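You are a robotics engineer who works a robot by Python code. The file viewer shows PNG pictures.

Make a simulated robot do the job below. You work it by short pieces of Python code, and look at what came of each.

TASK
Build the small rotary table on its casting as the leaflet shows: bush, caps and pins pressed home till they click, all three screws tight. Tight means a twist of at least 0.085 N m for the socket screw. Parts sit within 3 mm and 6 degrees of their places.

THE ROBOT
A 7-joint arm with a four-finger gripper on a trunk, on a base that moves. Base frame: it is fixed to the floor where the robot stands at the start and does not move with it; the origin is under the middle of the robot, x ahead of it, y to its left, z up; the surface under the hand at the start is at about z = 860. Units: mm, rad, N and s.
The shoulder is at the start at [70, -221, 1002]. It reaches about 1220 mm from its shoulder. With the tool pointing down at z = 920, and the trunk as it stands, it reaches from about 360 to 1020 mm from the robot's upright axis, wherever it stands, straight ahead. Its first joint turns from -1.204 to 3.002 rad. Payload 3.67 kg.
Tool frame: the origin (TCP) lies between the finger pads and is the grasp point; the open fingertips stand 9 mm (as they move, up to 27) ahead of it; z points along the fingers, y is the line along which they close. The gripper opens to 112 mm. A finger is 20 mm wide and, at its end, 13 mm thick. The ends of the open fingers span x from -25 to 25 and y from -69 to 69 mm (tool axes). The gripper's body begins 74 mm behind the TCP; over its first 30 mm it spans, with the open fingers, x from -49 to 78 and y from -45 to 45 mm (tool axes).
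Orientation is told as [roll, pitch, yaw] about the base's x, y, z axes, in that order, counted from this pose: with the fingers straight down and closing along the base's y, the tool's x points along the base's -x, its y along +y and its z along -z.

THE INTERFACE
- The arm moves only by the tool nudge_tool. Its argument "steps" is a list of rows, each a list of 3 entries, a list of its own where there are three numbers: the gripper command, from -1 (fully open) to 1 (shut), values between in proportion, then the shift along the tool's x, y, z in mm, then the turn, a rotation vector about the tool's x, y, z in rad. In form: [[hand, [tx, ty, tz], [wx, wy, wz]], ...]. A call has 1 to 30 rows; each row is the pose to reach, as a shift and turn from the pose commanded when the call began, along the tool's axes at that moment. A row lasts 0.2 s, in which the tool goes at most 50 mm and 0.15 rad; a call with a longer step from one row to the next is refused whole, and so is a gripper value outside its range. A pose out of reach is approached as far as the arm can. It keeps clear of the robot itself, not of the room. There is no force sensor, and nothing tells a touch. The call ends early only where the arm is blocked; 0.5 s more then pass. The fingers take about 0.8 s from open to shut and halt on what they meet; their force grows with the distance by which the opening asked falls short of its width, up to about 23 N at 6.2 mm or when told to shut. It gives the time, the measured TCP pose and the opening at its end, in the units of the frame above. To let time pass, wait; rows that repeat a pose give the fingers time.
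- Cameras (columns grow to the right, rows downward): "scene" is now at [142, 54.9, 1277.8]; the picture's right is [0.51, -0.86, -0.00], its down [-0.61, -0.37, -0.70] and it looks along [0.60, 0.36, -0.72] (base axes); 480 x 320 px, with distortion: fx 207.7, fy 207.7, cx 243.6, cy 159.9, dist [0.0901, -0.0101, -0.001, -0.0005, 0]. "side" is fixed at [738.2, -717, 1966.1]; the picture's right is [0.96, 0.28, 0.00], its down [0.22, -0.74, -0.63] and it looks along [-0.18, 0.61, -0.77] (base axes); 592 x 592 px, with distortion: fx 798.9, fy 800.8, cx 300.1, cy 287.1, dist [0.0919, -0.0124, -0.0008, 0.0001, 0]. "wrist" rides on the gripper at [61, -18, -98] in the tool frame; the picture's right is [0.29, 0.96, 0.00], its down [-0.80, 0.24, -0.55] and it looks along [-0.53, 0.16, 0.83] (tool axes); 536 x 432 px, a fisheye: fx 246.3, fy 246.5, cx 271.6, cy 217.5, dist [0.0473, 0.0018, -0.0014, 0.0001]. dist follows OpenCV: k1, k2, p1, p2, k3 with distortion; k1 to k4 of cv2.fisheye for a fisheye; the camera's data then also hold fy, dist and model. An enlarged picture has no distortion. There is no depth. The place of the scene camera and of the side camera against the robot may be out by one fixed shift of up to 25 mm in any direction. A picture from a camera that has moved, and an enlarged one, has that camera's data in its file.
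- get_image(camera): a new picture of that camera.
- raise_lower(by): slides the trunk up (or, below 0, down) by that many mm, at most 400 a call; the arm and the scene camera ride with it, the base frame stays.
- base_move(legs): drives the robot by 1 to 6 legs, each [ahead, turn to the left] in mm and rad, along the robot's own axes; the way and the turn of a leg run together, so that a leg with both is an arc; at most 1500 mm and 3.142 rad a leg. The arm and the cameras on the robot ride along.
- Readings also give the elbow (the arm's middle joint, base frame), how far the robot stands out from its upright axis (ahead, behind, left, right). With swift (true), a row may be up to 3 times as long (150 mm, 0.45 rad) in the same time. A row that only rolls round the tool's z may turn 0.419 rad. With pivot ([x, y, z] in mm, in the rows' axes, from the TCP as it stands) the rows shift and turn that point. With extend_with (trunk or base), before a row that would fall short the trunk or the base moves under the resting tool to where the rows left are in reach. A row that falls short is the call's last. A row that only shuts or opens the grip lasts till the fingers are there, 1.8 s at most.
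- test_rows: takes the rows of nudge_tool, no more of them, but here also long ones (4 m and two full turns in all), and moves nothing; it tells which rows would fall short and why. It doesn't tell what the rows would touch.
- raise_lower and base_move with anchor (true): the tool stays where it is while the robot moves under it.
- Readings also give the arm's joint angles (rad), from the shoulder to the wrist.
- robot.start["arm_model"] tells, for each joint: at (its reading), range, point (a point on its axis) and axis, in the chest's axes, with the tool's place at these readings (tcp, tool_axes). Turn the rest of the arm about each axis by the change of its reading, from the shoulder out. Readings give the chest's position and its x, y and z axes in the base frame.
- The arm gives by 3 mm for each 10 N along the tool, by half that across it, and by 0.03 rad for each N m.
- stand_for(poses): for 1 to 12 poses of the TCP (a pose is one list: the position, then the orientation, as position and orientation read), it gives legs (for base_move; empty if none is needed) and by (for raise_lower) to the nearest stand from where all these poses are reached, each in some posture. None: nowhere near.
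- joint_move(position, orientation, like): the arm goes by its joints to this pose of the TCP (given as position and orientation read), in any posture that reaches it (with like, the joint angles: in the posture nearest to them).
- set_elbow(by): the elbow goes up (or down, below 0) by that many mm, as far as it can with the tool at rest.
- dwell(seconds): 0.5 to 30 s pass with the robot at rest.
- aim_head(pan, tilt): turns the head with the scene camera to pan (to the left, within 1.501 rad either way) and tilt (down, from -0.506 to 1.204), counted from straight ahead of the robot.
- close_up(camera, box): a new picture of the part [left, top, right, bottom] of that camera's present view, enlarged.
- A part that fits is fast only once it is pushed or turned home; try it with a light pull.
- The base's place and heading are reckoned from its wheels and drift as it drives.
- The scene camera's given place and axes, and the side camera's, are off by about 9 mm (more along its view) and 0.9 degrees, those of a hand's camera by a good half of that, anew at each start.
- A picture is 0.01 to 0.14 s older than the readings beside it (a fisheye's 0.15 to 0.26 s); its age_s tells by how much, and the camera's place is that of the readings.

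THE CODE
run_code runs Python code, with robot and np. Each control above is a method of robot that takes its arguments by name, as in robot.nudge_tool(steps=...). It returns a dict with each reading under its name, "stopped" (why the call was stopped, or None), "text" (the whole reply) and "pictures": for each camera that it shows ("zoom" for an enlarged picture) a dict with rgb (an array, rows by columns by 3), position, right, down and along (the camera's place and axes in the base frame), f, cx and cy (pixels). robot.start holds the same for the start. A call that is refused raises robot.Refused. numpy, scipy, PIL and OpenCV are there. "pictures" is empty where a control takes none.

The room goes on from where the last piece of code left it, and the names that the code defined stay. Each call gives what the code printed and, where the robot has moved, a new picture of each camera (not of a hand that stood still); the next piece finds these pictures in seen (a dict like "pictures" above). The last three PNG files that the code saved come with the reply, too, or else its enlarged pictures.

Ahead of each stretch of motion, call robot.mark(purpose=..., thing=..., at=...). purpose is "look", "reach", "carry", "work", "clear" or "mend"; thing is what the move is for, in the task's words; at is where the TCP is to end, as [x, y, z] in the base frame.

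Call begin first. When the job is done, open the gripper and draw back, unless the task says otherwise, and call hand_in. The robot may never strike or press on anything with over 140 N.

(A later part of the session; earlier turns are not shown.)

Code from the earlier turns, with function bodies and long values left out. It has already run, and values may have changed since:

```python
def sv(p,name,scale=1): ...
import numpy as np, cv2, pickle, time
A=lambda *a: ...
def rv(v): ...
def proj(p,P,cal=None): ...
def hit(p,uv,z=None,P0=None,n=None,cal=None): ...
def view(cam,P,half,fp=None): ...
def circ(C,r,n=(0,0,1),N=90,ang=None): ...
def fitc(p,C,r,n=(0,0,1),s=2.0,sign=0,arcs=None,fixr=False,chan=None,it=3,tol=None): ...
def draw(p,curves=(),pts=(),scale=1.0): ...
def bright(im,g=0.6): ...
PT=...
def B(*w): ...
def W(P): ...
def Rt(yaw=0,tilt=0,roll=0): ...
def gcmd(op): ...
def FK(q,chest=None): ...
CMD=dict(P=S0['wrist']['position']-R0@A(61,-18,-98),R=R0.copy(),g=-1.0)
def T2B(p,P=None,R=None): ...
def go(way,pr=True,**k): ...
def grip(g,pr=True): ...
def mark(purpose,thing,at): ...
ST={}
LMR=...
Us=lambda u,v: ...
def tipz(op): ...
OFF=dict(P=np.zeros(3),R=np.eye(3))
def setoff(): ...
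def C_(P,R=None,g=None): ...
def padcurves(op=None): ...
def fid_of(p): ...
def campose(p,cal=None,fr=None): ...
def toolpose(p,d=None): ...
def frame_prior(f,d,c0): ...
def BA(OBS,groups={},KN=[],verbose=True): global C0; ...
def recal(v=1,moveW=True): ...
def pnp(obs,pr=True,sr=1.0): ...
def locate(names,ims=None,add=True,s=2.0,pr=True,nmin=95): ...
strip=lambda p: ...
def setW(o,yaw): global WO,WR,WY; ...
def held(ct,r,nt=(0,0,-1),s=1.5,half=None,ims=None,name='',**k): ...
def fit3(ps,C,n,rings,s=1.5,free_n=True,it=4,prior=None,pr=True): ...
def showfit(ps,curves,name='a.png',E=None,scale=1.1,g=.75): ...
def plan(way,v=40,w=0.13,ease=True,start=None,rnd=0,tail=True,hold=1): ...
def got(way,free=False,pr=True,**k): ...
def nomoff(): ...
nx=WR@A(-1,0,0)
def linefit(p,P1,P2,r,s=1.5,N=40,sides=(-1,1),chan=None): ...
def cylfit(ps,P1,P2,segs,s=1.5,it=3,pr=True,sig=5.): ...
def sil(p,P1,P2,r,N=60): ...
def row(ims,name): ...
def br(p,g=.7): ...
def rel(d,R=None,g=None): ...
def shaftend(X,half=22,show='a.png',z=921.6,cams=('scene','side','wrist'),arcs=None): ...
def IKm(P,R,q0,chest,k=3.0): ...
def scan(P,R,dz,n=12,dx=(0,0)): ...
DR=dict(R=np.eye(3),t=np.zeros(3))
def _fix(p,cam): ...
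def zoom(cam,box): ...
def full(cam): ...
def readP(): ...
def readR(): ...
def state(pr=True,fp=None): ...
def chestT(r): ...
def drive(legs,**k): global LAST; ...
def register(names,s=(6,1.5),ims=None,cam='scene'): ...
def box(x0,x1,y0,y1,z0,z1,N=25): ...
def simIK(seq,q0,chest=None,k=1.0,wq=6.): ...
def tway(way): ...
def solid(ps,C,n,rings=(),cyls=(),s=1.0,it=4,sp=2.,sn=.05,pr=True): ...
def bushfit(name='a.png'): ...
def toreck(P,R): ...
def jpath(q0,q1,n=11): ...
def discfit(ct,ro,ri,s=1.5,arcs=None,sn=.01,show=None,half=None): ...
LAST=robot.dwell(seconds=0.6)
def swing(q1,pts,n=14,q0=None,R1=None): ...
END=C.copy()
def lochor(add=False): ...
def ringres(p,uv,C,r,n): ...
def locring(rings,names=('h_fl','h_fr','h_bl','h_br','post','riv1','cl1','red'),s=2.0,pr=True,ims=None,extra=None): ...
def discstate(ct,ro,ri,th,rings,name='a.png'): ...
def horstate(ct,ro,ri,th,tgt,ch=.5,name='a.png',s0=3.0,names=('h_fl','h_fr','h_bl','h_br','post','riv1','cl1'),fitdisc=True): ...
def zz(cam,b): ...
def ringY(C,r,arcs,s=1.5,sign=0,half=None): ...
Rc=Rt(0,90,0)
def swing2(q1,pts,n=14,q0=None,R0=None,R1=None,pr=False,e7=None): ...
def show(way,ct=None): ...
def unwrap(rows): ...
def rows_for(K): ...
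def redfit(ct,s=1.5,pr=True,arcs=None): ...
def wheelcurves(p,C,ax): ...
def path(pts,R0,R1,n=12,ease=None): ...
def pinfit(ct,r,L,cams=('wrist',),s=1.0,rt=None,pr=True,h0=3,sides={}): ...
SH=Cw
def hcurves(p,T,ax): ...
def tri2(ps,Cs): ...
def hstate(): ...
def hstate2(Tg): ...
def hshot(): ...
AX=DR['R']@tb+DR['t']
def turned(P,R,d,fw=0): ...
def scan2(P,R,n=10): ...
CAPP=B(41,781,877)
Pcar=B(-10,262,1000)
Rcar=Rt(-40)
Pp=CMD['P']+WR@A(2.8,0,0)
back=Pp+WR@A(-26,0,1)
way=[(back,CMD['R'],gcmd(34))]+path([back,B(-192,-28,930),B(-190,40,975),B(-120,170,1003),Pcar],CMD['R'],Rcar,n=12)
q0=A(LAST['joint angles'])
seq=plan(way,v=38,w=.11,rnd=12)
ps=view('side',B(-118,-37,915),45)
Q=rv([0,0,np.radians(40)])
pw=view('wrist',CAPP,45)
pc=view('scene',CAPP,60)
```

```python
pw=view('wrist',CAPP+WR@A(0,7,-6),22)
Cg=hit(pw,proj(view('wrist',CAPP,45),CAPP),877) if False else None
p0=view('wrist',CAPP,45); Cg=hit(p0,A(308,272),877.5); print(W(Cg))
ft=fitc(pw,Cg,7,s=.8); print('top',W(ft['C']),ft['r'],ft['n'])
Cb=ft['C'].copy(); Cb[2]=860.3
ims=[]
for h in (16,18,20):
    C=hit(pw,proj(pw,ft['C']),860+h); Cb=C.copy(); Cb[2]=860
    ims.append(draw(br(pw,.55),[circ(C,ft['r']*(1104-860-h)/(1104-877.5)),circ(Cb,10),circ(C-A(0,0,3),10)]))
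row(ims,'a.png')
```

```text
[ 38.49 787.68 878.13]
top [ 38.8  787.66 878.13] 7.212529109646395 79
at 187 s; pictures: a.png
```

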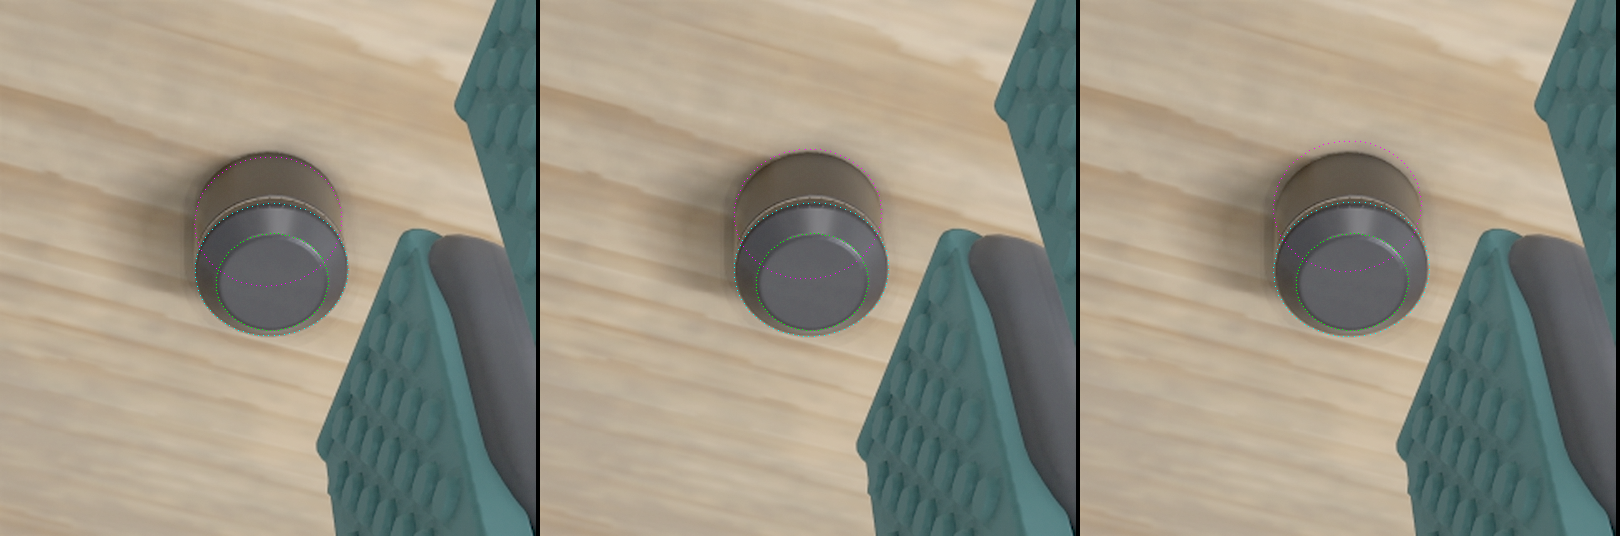

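```python
Cc=hit(pw,proj(pw,ft['C']),877.5); Rd=Rt(0)
Pg=Cc-Rd@A(15,0,0); Pg[2]=890.6
OFF.update(P=WR@A(0.6,0.2,-2.2),R=np.eye(3))
mark('reach','black cap',Pg)
way=[(B(20,780,975),Rd),(Pg+A(0,0,50),Rd),(Pg+A(0,0,24),Rd)]
print(tway(way+[(Pg,Rd)]))
got(way,v=30,rnd=15)
def capfit(ct,s=1.0,arcs=None):
    C=T2B(ct,ST['P'],ST['R']); n=-ST['R'][:,2]; p=view('wrist',C-n*6,20)
    C,n,E=solid([p],C,n,rings=[(0,7.15,0,None),(0,10,-3,arcs)],s=s,sn=.01,sp=1.5,pr=False); c=(C-ST['P'])@ST['R']
    print('  cap tool',c,'n',n@ST['R']*1000,'W',W(C))
    return c,draw(br(p,.55),[circ(C,7.15,n),circ(C-3*n,10,n),circ(C-17.5*n,10,n)])
c,im=capfit((Cc-ST['P'])@ST['R'],s=1.5)
f=fitc(view('wrist',Cc,18),Cc,7.15,s=1.2); print(W(f['C']),f['r'],(f['C']-ST['P'])@ST['R'])
sv(im,'a.png')
```

```text
every row is in reach
TCP W [ 55.75 786.89 915.11] true-cmd [ 2.55 -0.58 -2.32] read-cmd [ 3.69  0.61 -2.33] mrad [ 2.63 -1.02 -0.72] open 34.6 q [ 1.77 -0.04  1.56  1.24 -1.38 -1.62  1.3 ] t 188.8
  cap tool [17.46  0.42 36.64] n [ -27.95    9.69 -999.56] W [ 38.33 787.41 878.45]
[ 38.78 787.66 878.13] 6.857643382103546 [17.01  0.66 36.96]
at 189 s; pictures: scene, wrist, side, a.png
```

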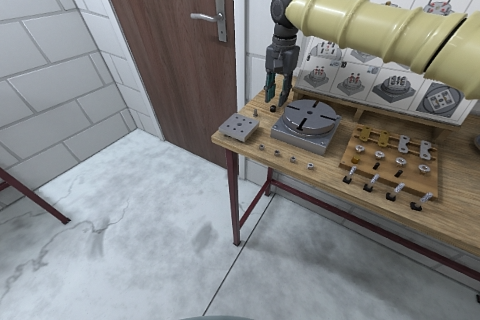

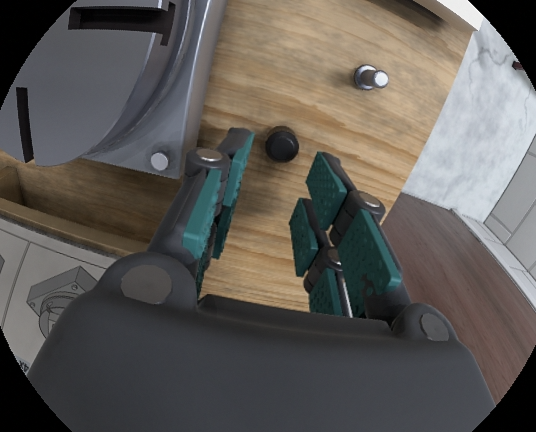

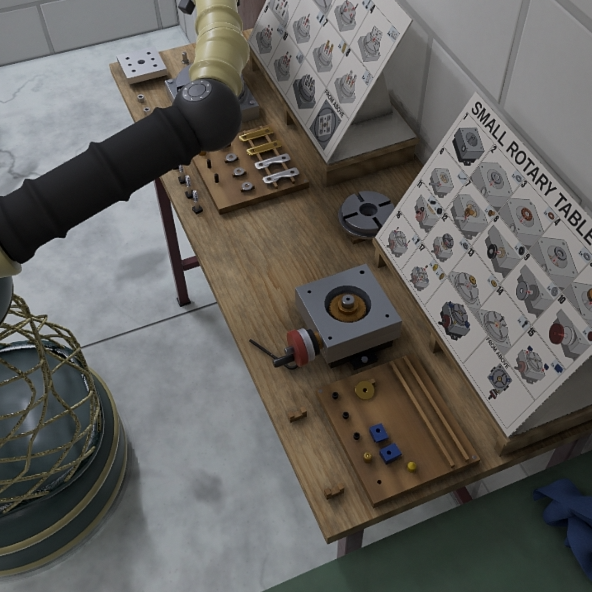

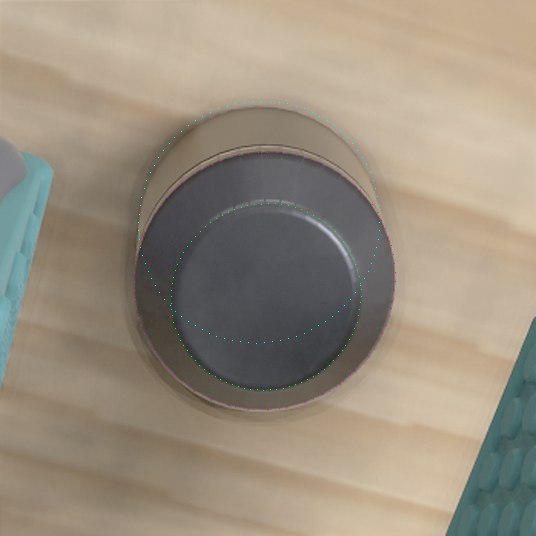

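```python
go([rel([-1,.5,-24.2],g=gcmd(30))],v=16)
c,im1=capfit(A(15.5,0,12.7),s=1.5)
if abs(c[0]-15)<3.5 and abs(c[1])<2.5 and 10<c[2]<15.5:
    grip(gcmd(8))
    mark('carry','black cap',CMD['P']+A(0,0,25))
    go([rel([-2,0,25])],v=20)
    cc,im2=capfit(c,s=1.5,arcs=None)
    row([im1,im2,bright(view('scene',T2B(cc,ST['P'],ST['R']),45)['rgb'],.6)],'a.png')
else: sv(im1,'a.png')
```

```text
TCP W [ 55.18 787.95 890.2 ] true-cmd [ 2.98 -0.02 -3.03] read-cmd [ 2.37  1.39 -2.83] mrad [ 2.73 -0.8   1.  ] open 30.7 q [ 1.75 -0.04  1.55  1.25 -1.39 -1.6   1.31] t 190.4
  cap tool [16.53  0.88 12.7 ] n [   3.17    0.9  -999.99] W [ 38.66 788.85 877.49]
TCP W [ 55.27 788.1  891.43] true-cmd [ 3.07  0.14 -1.8 ] read-cmd [ 1.36  1.58 -1.23] mrad [ 1.47 -0.16 -1.63] open 20.1 q [ 1.75 -0.04  1.55  1.25 -1.39 -1.6   1.31] t 190.9
TCP W [ 53.01 788.48 916.17] true-cmd [ 2.8   0.51 -2.06] read-cmd [ 2.73  1.45 -3.33] mrad [ 0.73  0.62 -0.27] open 20.1 q [ 1.77 -0.04  1.56  1.25 -1.37 -1.62  1.31] t 192.2
  cap tool [16.41  0.16 13.23] n [  -1.98    2.69 -999.99] W [ 36.59 788.66 902.95]
at 192 s; pictures: scene, wrist, side, a.png
```

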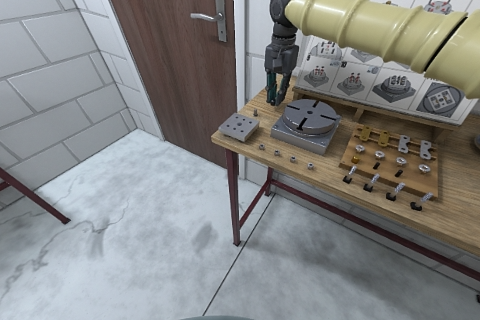

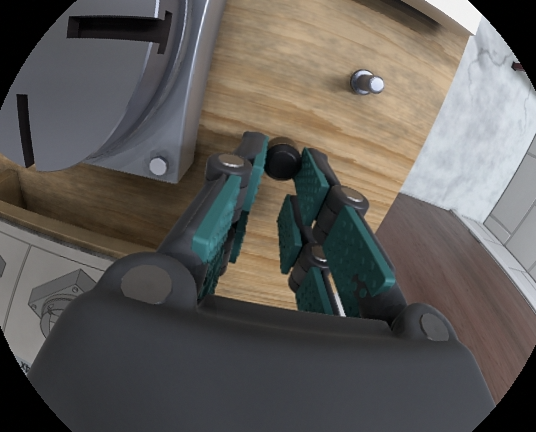

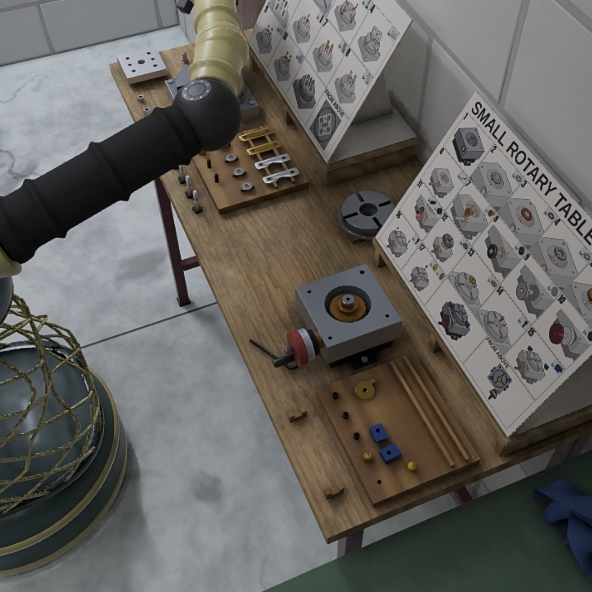

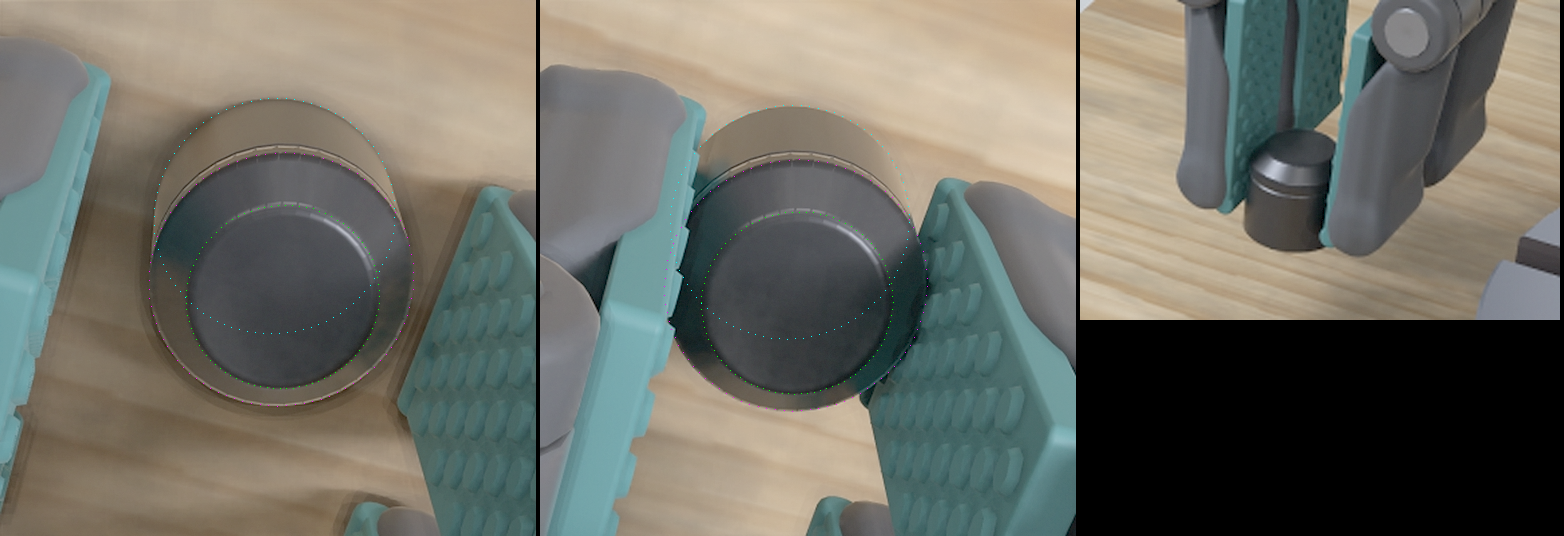

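```python
Pcar2=B(-40,750,1000)
mark('carry','black cap',Pcar2)
got([(B(45,786,955),Rd),(B(10,775,990),Rd),(Pcar2,Rd)],v=32,rnd=15)
Q=rv([0,0,-np.radians(40)])
mark('carry','black cap',Q@(Pcar2-AX)+AX)
drive([[0,float(np.radians(-40))]])
ims=[]
register(['h_fl','h_bl','h_br','h_fr','post','table','cl1','cl2'])
print(DR); state()
ps=view('side',B(-60,-20,925),90); pc=view('scene',B(-60,-20,925),110); pw=view('wrist',B(-60,-20,925),110)
cur=[circ(PT[k],LMR[k]) for k in ['h_fl','h_bl','h_br','h_fr','post']]+[circ(END,4.8,nx)]
row([draw(br(p,.6),cur) for p in (ps,pc,pw)],'a.png')
```

```text
TCP W [-37.57 750.71 998.19] true-cmd [ 3.03  0.91 -4.01] read-cmd [ 3.18 -0.   -3.9 ] mrad [ 2.22  0.71 -1.23] open 20.1 q [ 1.86  0.07  1.65  1.5  -1.28 -1.68  1.48] t 194.3
None t: 196.8
position: [408.0, 247.9, 999.0]
orientation: [-0.003, 0.0, -0.024]
opening: 20.1
joint angles: [1.869, 0.066, 1.642, 1.503, -1.279, -1.681, 1.485]
elbow: [319.6, -219.6, 1159.3]
trunk travel left (down, up): [-451.0, 389.0]
robot x, y, heading: [-243.5, -2.9, 0.0]
stands out: [703.0, 280.0, 300.0, 302.0]
chest position: [-246.2, -0.7, 1001.5]
chest axes: [[1.0, -0.0015, -0.0003], [0.0015, 1.0, 0.0004], [0.0003, -0.0004, 1.0]]
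head pan, tilt: [0.539, 0.799]
h_fl True (array([-0.38, -0.35,  0.  ]), np.float64(3.14), 120)
h_bl True (array([-0.48, -0.46,  0.  ]), np.float64(4.11), 120)
h_br True (array([-0.5 , -0.32,  0.  ]), np.float64(3.13), 120)
h_fr True (array([-0.38, -0.27,  0.  ]), np.float64(3.15), 120)
post True (array([-0.54, -0.32,  0.  ]), np.float64(3.13), 120)
table False (array([-1.28,  6.79,  0.  ]), np.float64(17.33), 33)
cl1 True (array([-0.31, -0.28,  0.  ]), np.float64(3.44), 98)
cl2 False (array([-0.45, -0.33,  0.  ]), np.float64(3.48), 94)
drift [-0.44  0.55] mrad 0.1331418129105129 dz 0.26218562346057644 res px 0.52
{'R': array([[ 1.,  0.,  0.],
       [-0.,  1.,  0.],
       [ 0.,  0.,  1.]]), 't': array([-2.56, -0.25,  0.03])}
TCP W [-25.39 262.2  999.65] true-cmd [ 2.   -1.67 -2.81] read-cmd [ 3.22 -1.85 -2.8 ] mrad [-1.04  0.6  -4.09] open 20.1 q [ 1.87  0.07  1.64  1.5  -1.28 -1.68  1.49] t 196.8
at 197 s; pictures: scene, wrist, side, a.png
```

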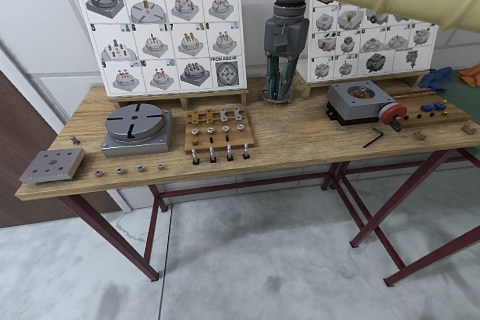

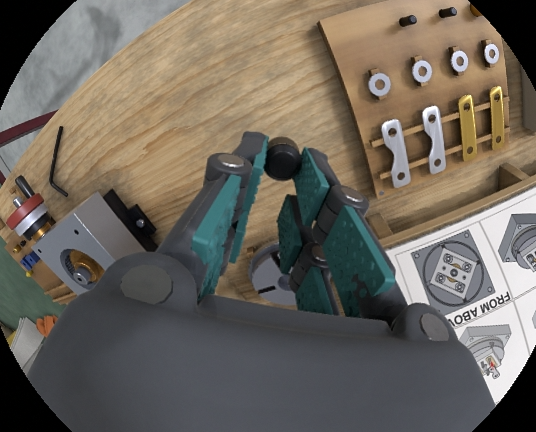

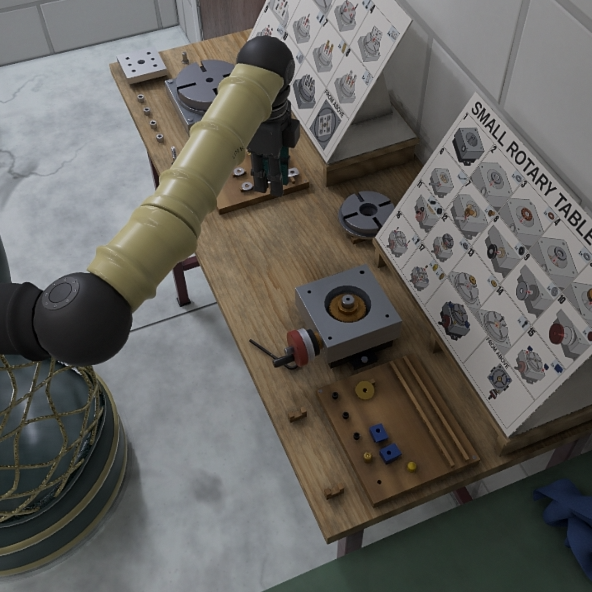

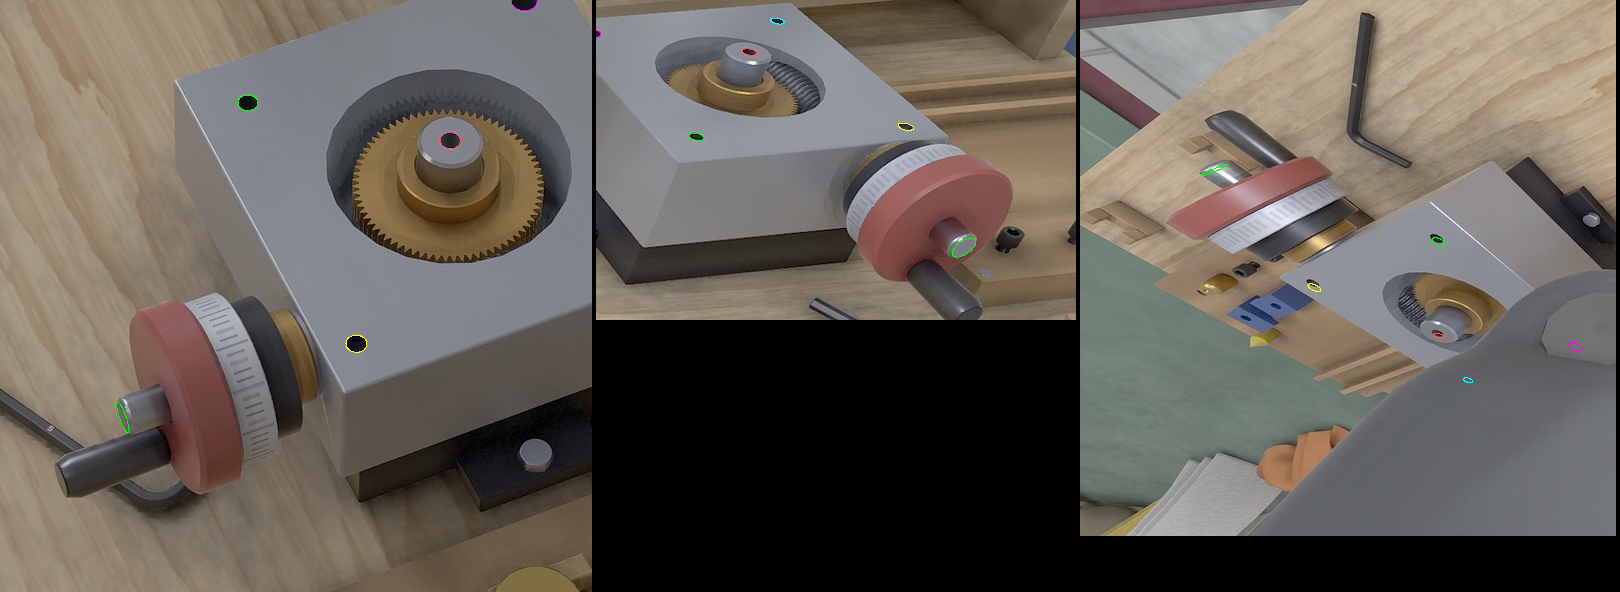

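```python
CMD['P']=CMD['P']+WR@A(1.2,-1.2,0)
mouth=cc+A(0,0,17.4)
Pc=END+nx*10-Rc@mouth; print(W(Pc))
way=path([CMD['P'],B(-120,170,1000),B(-186,40,975),B(-194,-28,948)],CMD['R'],Rc,n=12)+[(Pc+WR@A(-10,0,2),Rc),(Pc,Rc)]
t=tway(way); print(t)
if t.startswith('every'):
    OFF.update(P=WR@A(0,-.2,-2.2),R=np.eye(3))
    mark('carry','black cap',Pc)
    got(way,v=35,w=.11,rnd=10)
    print('elbow',W(A(LAST['elbow'])))
    cc2,im=capfit(cc)
    M=T2B(cc2+A(0,0,17.4),ST['P'],ST['R']); ax=ST['R'][:,2]
    def ccurves(p,M,ax): return [np.array(x) for x in sil(p,M,M-ax*14,10)]+[circ(M,10,ax),circ(END,4.8,nx)]
    ps=view('side',END+WR@A(-10,0,0),26); pc=view('scene',END+WR@A(-6,0,0),30)
    row([draw(br(p,.55),ccurves(p,M,ax)) for p in (ps,pc)]+[im],'a.png')
```

```text
[-165.14  -37.79  937.93]
every row is in reach
TCP W [-163.79  -36.84  938.35] true-cmd [ 1.35  0.74 -1.78] read-cmd [ 0.38  1.45 -3.37] mrad [ 0.6   4.28 -4.89] open 20.1 q [ 0.87  0.91  2.24  2.24 -2.86 -0.55  0.94] t 202.0
elbow [-809.86 -208.21  799.43]
  cap tool [15.38  0.73 16.21] n [  26.65   -0.38 -999.64] W [-147.64  -36.18  922.9 ]
at 202 s; pictures: scene, wrist, side, a.png
```

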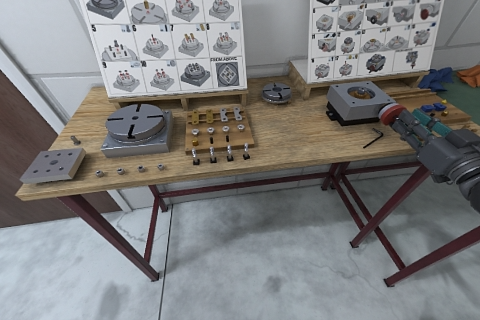

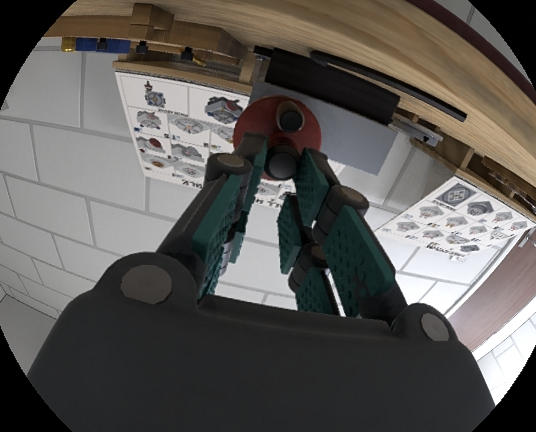

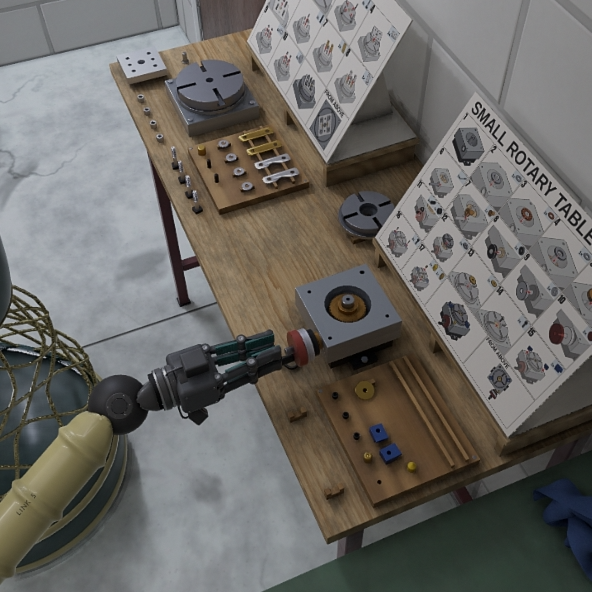

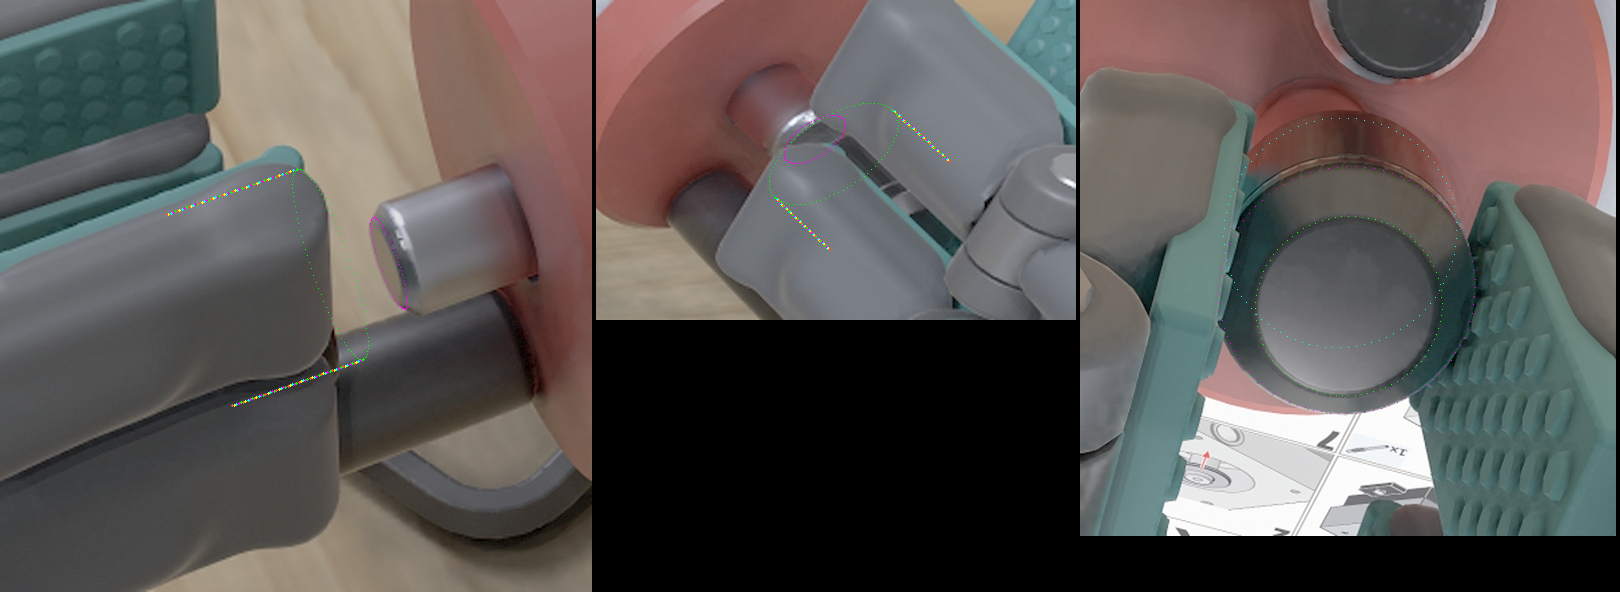

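```python
WH=B(-111,-37.45,921.2)
def wheelw(s=1.5):
    pw=view('wrist',WH,40)
    C,n,E=solid([pw],WH,nx,rings=[(0,29,-1.5,[(-55,55),(125,235)] if False else None),(0,27.5,0,None)],s=s,it=5,sn=.003,sp=2,pr=True)
    hd=fitc(pw,C+(SH-WH)+nx*34,5.6,nx,1.0)
    M=T2B(mouth,ST['P'],ST['R'])
    print('wheel',W(C),'handle end',W(hd['C']),hd['r'],'mouth',W(M),'to wheel',W(C)-W(M))
    return draw(br(pw,.6),[circ(C-nx*1.5,29,nx),circ(C,27.5,nx),circ(C,6.25,nx),circ(hd['C'],hd['r'],nx),circ(M,10,nx)]),C
im,C=wheelw()
P=ST['P']+(WH-C); ps=view('side',END+WR@A(-16,0,0),40); pc=view('scene',END+WR@A(-16,0,0),45)
def pads2(P,R,op):
    out=[]; z1=tipz(op)
    for sy in (-1,1):
        for x0,x1 in ((-25,-5),(5,25)):
            c=[A(x0,sy*op/2,z1),A(x1,sy*op/2,z1),A(x1,sy*op/2,z1-35),A(x0,sy*op/2,z1-35)]
            out.append(np.vstack([np.linspace(T2B(c[i],P,R),T2B(c[(i+1)%4],P,R),30) for i in range(4)]))
    return out
row([im]+[draw(br(p,.6),pads2(P,ST['R'],20.1)) for p in (ps,pc)],'a.png')
```

```text
solid W [-112.6   -38.78  921.49] n [-997.38  -13.5    71.03] inl 0.55
wheel [-112.6   -38.78  921.49] handle end [-146.65  -39.23  900.47] 5.515982917620773 mouth [-133.23  -36.82  921.81] to wheel [20.62 -1.96 -0.32]
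at 202 s; pictures: a.png
```

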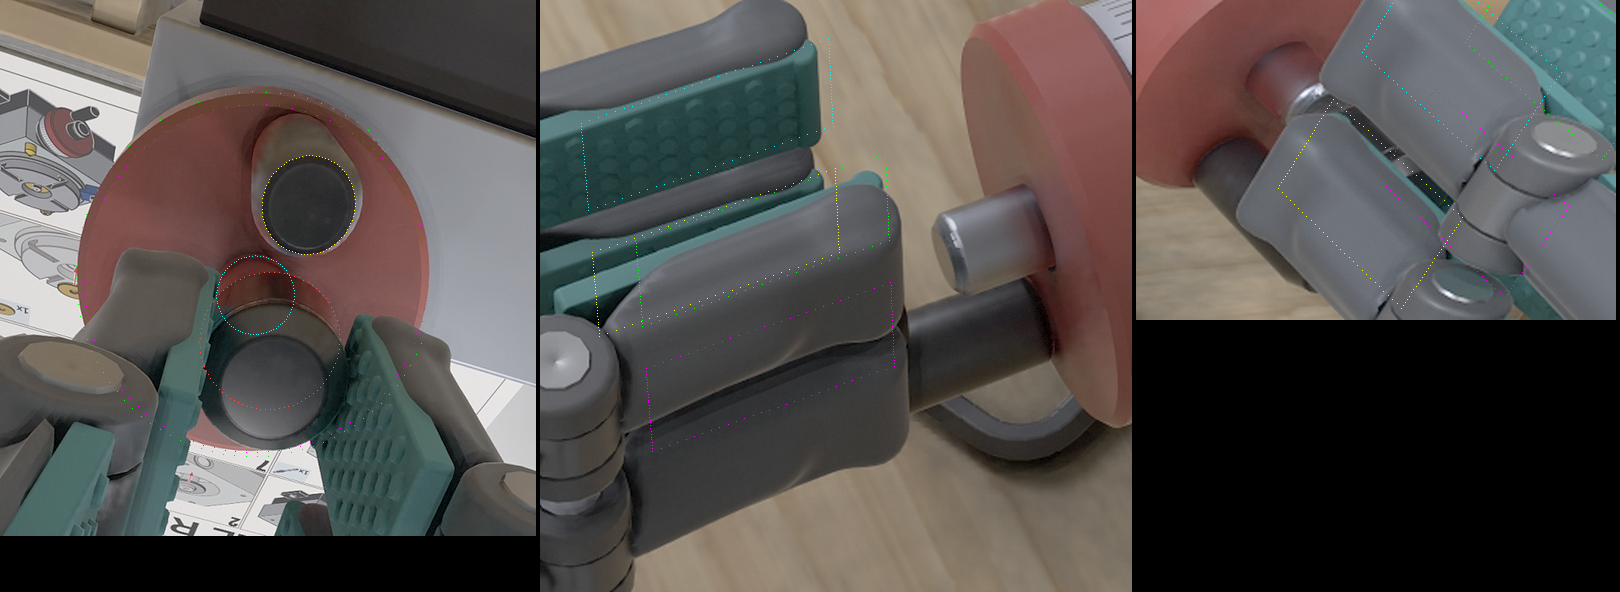

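```python
def ring3(p,C,r,n,s=1.2,**k):
    "centre of a ring of known radius: slide along the ray until the radius fits"
    f=fitc(p,C,r,n,s,**k); t=campose(p)[1]; C2=t+(f['C']-t)*r/f['r']
    return C2,f
pw=view('wrist',WH,40); ims=[]
C0_=WH+WR@A(0,-1.8,0.3)
for r,h in ((29,-1.5),(27.5,0)):
    C2,f=ring3(pw,C0_+nx*h,r,nx,s=.8); print(r,W(f['C']),f['r'],f['n'],'->',W(C2-nx*h)); ims.append(draw(br(pw,.6),[circ(f['C'],f['r'],nx)],[f['uv']]))
row(ims,'a.png')
print('mouth',W(T2B(mouth,ST['P'],ST['R'])))
```

```text
29 [-109.5   -39.18  921.61] 28.655517919013448 87 -> [-109.13  -39.    922.1 ]
27.5 [-111.    -39.03  922.04] 27.487226465873114 69 -> [-110.93  -39.03  922.06]
mouth [-133.23  -36.82  921.81]
at 202 s; pictures: a.png
```

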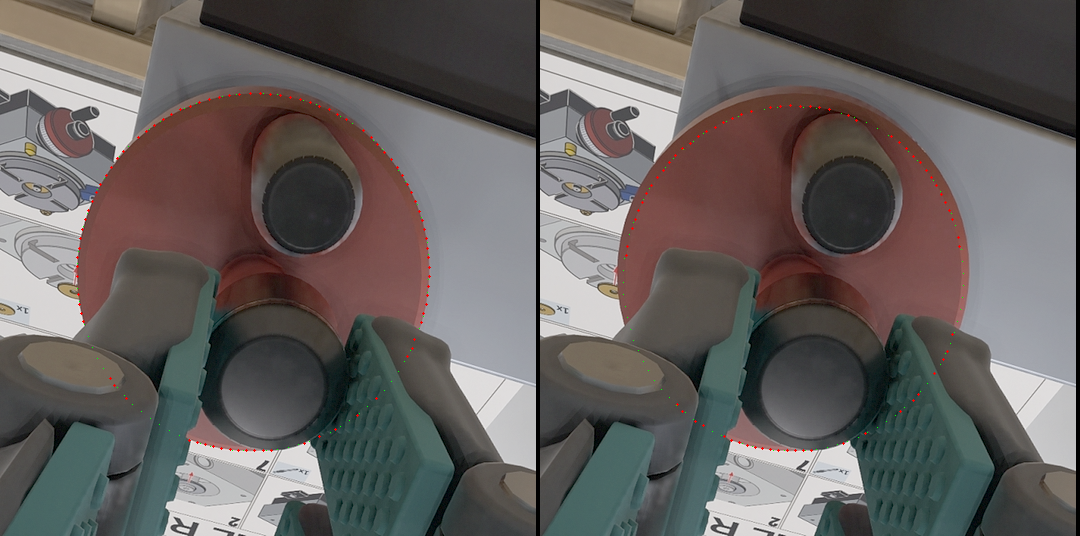

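```python
def capstate(C0_):
    pw=view('wrist',WH,40); ims=[]; Cs=[]
    for r,h in ((29,-1.5),(27.5,0)):
        C2,f=ring3(pw,C0_+nx*h,r,nx,s=.8); print('  ',r,W(f['C']),round(f['r'],2),f['n'],'->',W(C2-nx*h)); ims.append(draw(br(pw,.6),[circ(f['C'],f['r'],nx)],[f['uv']])); Cs.append(C2-nx*h)
    M=T2B(mouth,ST['P'],ST['R']); print('mouth',W(M),'to wheel',W(Cs[1])-W(M))
    P=ST['P']+(WH-Cs[1])
    ps=view('side',END+WR@A(-10,0,0),34)
    row(ims+[draw(br(ps,.6),pads2(P,ST['R'],20.1))],'a.png'); return Cs
mark('carry','black cap',CMD['P']+WR@A(6,-2.3,.5))
go([rel([6,-2.3,.5])],v=4)
Cs=capstate(B(-111,-39,922))
```

```text
TCP W [-157.02  -39.53  939.11] true-cmd [ 2.11  0.36 -1.52] read-cmd [ 1.21  0.55 -1.17] mrad [ 1.49  2.79 -5.6 ] open 20.1 q [ 0.88  0.9   2.24  2.23 -2.85 -0.55  0.93] t 202.9
   29 [-109.5   -38.46  922.04] 28.7 87 -> [-109.45  -38.27  922.47]
   27.5 [-111.    -38.63  921.62] 28.41 49 -> [-115.69  -39.19  920.33]
mouth [-126.44  -39.51  922.62] to wheel [10.75  0.32 -2.29]
at 203 s; pictures: scene, wrist, side, a.png
```

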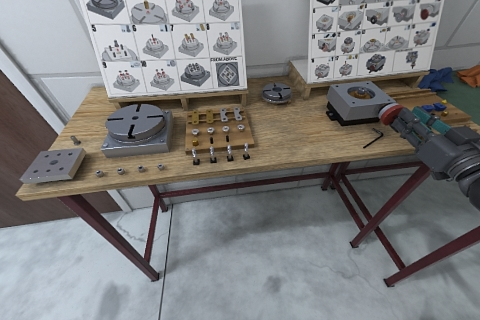

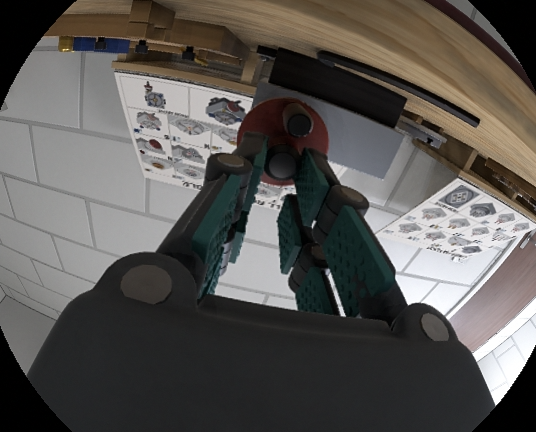

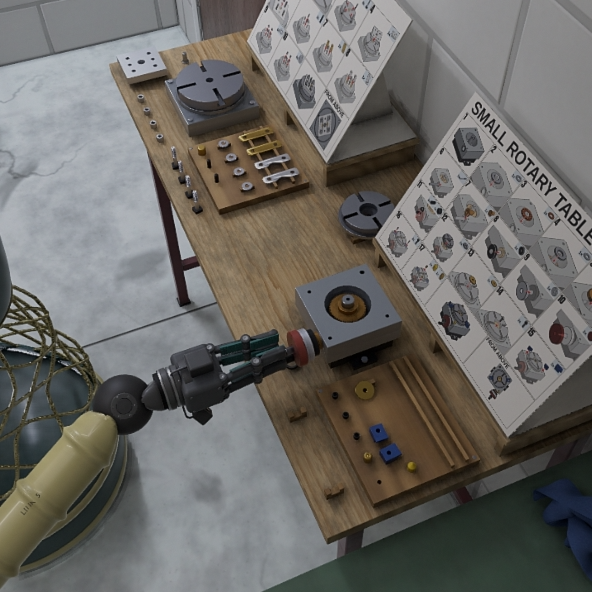

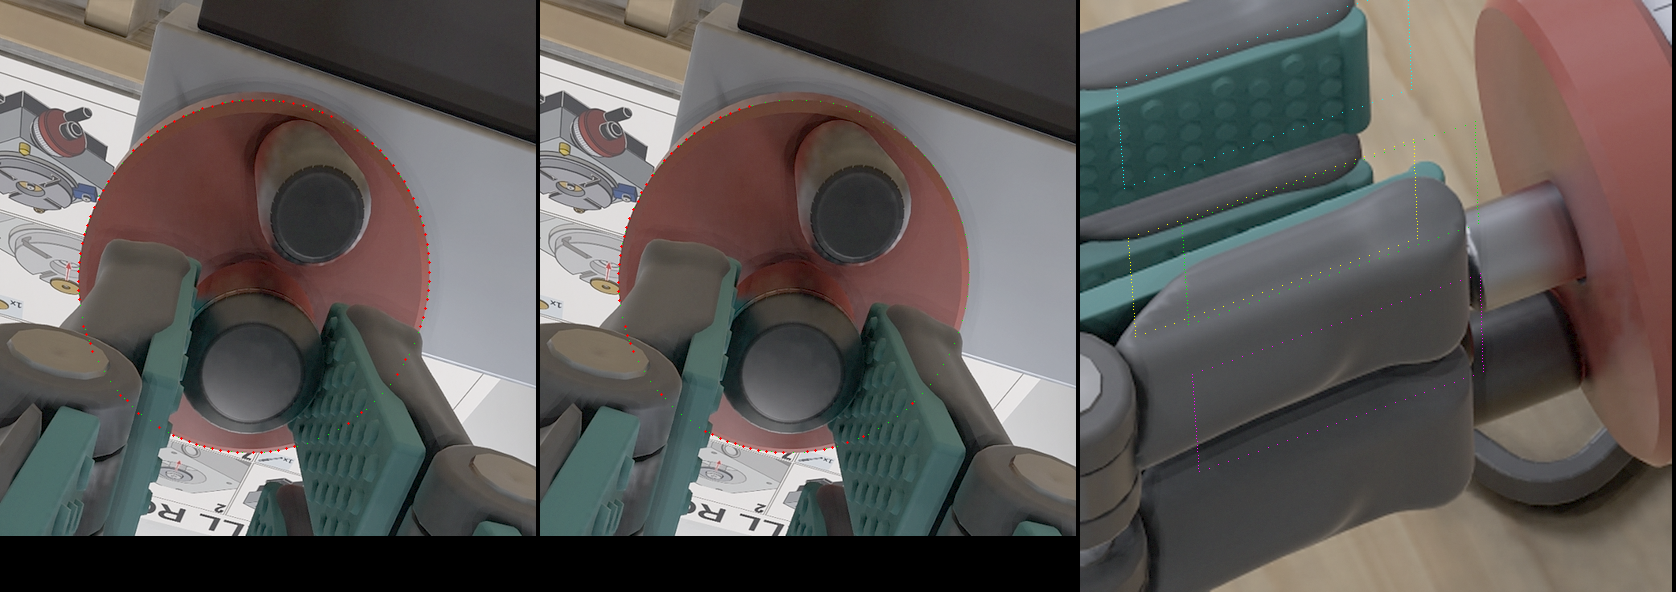

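```python
def capstate(C0_):
    pw=view('wrist',WH,40)
    C2,f=ring3(pw,C0_-nx*1.5,29,nx,s=.8); C2=C2+nx*1.5
    M=T2B(mouth,ST['P'],ST['R']); print('r',round(f['r'],2),f['n'],'mouth',W(M),'to wheel',W(C2)-W(M))
    pq=view('wrist',T2B(cc,ST['P'],ST['R']),16); g=fitc(pq,T2B(cc+A(0,0,3),ST['P'],ST['R']),10,ST['R'][:,2],.8); print('cap ring',(g['C']-ST['P'])@ST['R'],g['r'],g['n'])
    ps=view('side',END+WR@A(-4,0,0),26)
    row([draw(br(pw,.6),[circ(f['C'],f['r'],nx)],[f['uv']]),draw(br(pq,.6),[circ(g['C'],g['r'],ST['R'][:,2])]),bright(ps['rgb'],.6)],'a.png'); return C2
go([rel([.7,1.0,.1])],v=1.5,tail=False,hold=0,pr=False)
go([rel([5.5,0,0])],v=1.8)
Cs=capstate(B(-111,-38.5,922))
```

```text
TCP W [-151.54  -38.56  938.61] true-cmd [ 1.4   0.33 -2.12] read-cmd [ 2.14  0.78 -2.27] mrad [ 2.66  3.   -0.95] open 20.1 q [ 0.89  0.89  2.23  2.22 -2.85 -0.55  0.93] t 204.6
r 28.83 84 mouth [-120.96  -38.38  922.11] to wheel [10.77 -0.09 -0.32]
cap ring [16.72 -0.03 16.23] 10.155200213293714 92
at 205 s; pictures: scene, wrist, side, a.png
```

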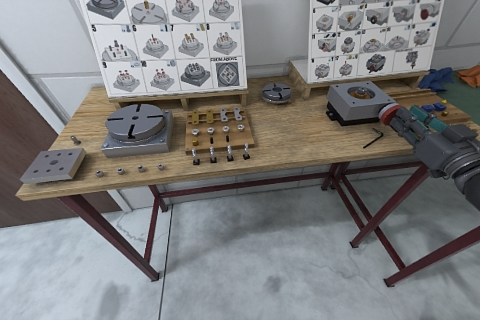

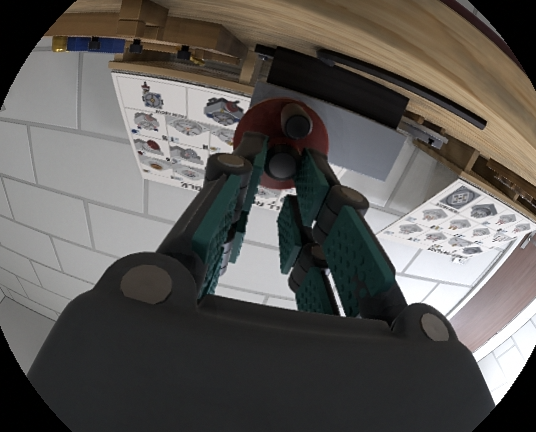

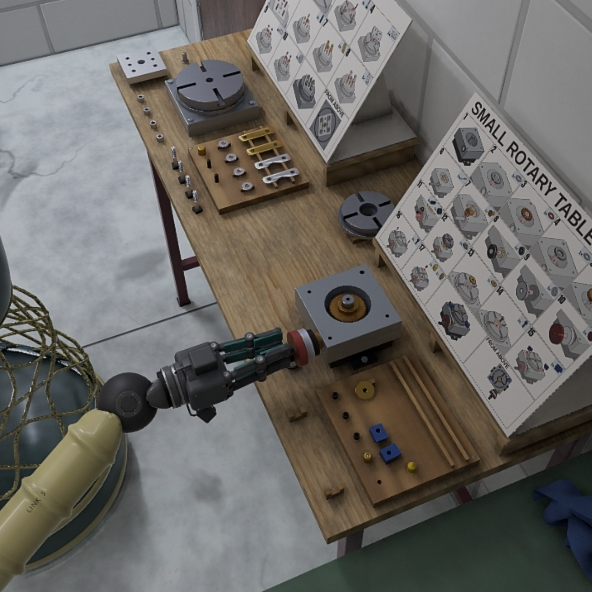

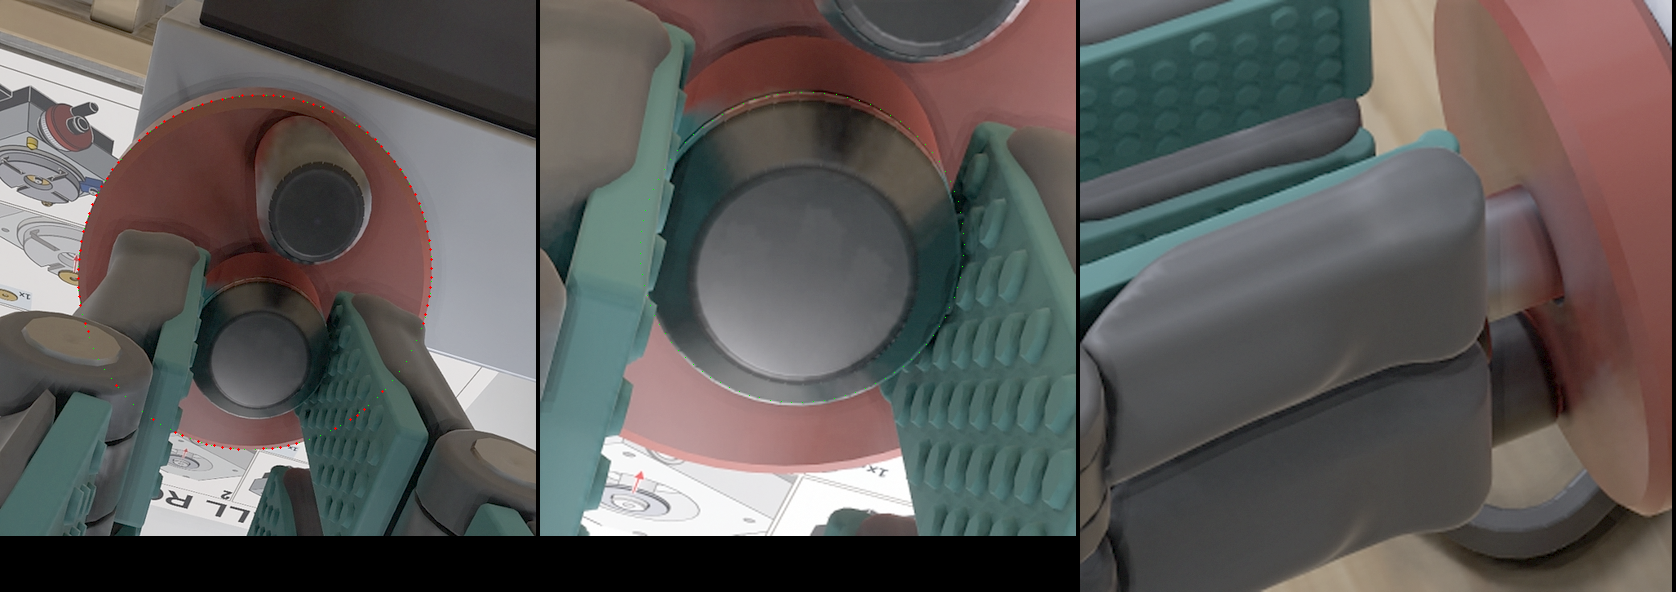

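```python
mark('work','black cap',CMD['P']+WR@A(15,0,0))
go([rel([15,0,0])],v=2.8)
Cs=capstate(B(-111,-38.5,922))
```

```text
TCP W [-142.67  -37.94  938.5 ] true-cmd [-4.73  0.95 -2.23] read-cmd [-4.01  0.32 -1.97] mrad [ 3.44  8.36 -2.94] open 20.1 q [ 0.9   0.87  2.22  2.2  -2.84 -0.55  0.92] t 206.1
r 29.0 80 mouth [-112.17  -37.81  921.84] to wheel [ 1.18 -0.43 -0.27]
cap ring [16.33  0.04 16.23] 10.059946616820675 103
at 206 s; pictures: scene, wrist, side, a.png
```

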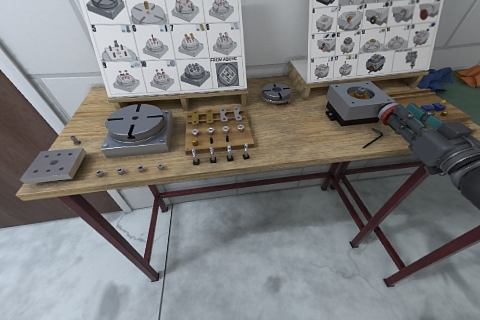

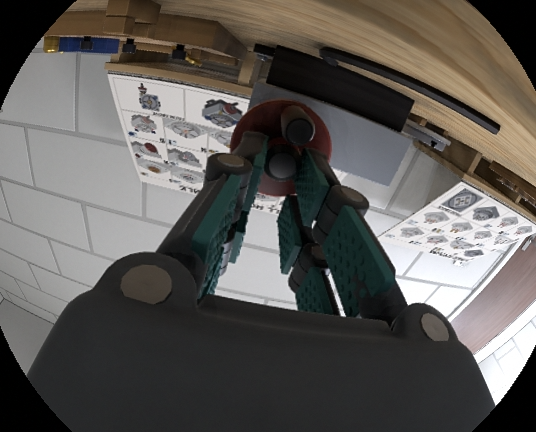

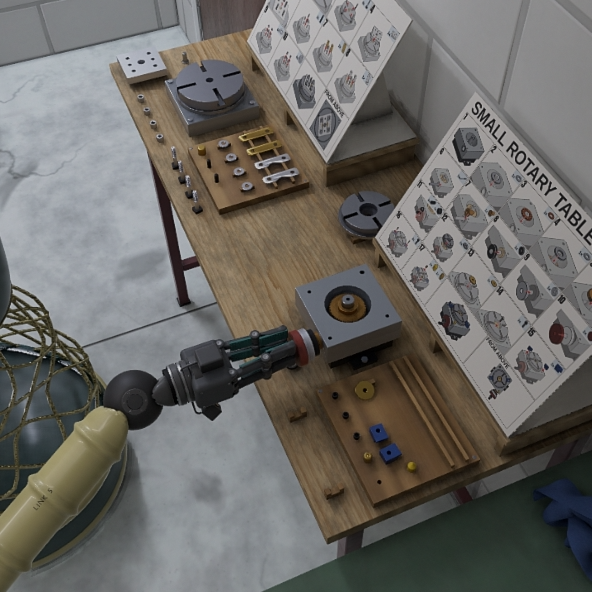

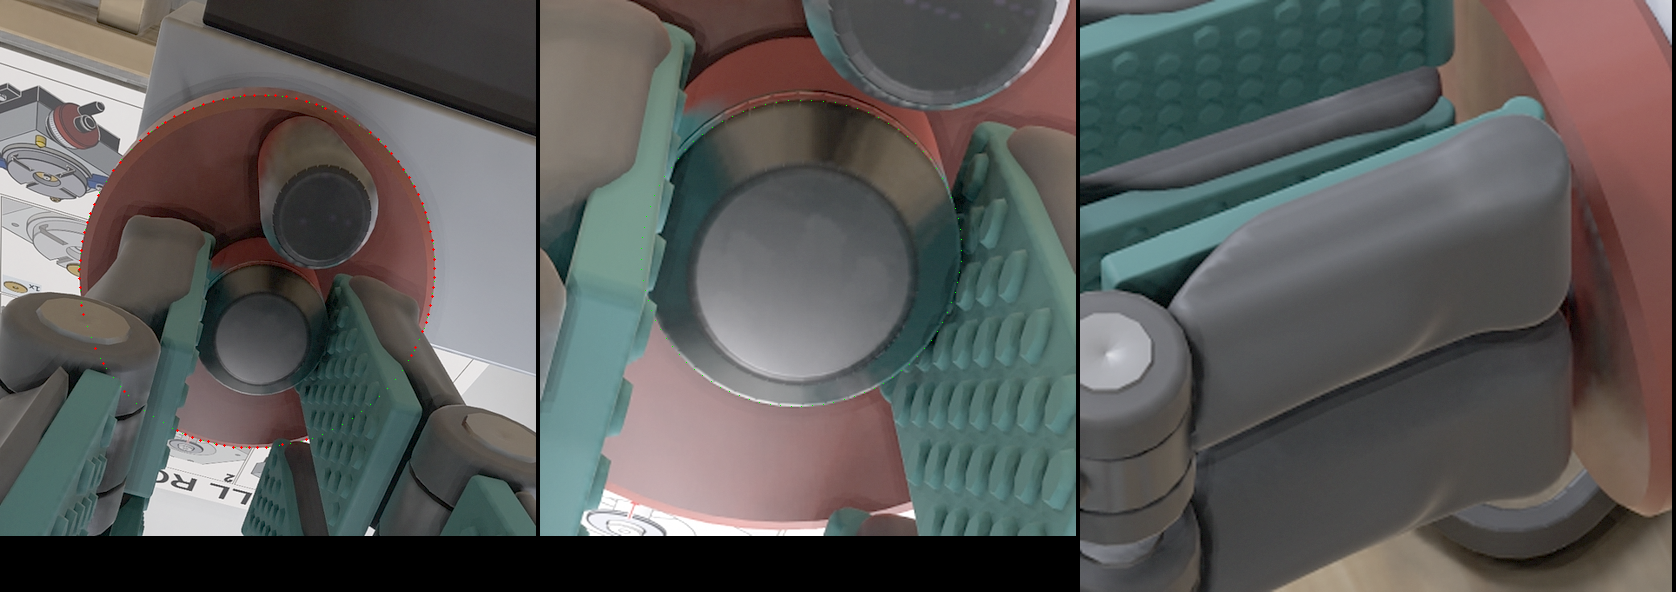

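```python
a0=view('side',END+WR@A(6,0,6),16); w0=view('wrist',T2B(mouth,ST['P'],ST['R']),14)
go([rel([3,0,0])],v=2.5)
a1=view('side',END+WR@A(6,0,6),16); w1=view('wrist',T2B(mouth,ST['P'],ST['R']),14)
Cs=capstate(B(-111,-38.5,922))
row([bright(x['rgb'],.55)[::,:450] for x in (a0,a1,w0,w1)],'b.png') if False else None
sv(np.hstack([bright(a0['rgb'],.55),bright(a1['rgb'],.55)]),'b.png')
```

```text
TCP W [-140.    -39.15  938.77] true-cmd [-5.06 -0.27 -1.96] read-cmd [-3.74  0.98 -3.27] mrad [-0.63  6.85 -2.35] open 19.0 q [ 0.9   0.87  2.22  2.2  -2.84 -0.55  0.91] t 206.9
r 28.23 53 mouth [-109.48  -39.07  922.16] to wheel [2.07 0.72 1.15]
cap ring [15.97  0.28 16.23] 10.491884617133072 76
at 207 s; pictures: scene, wrist, side, a.png, b.png
```

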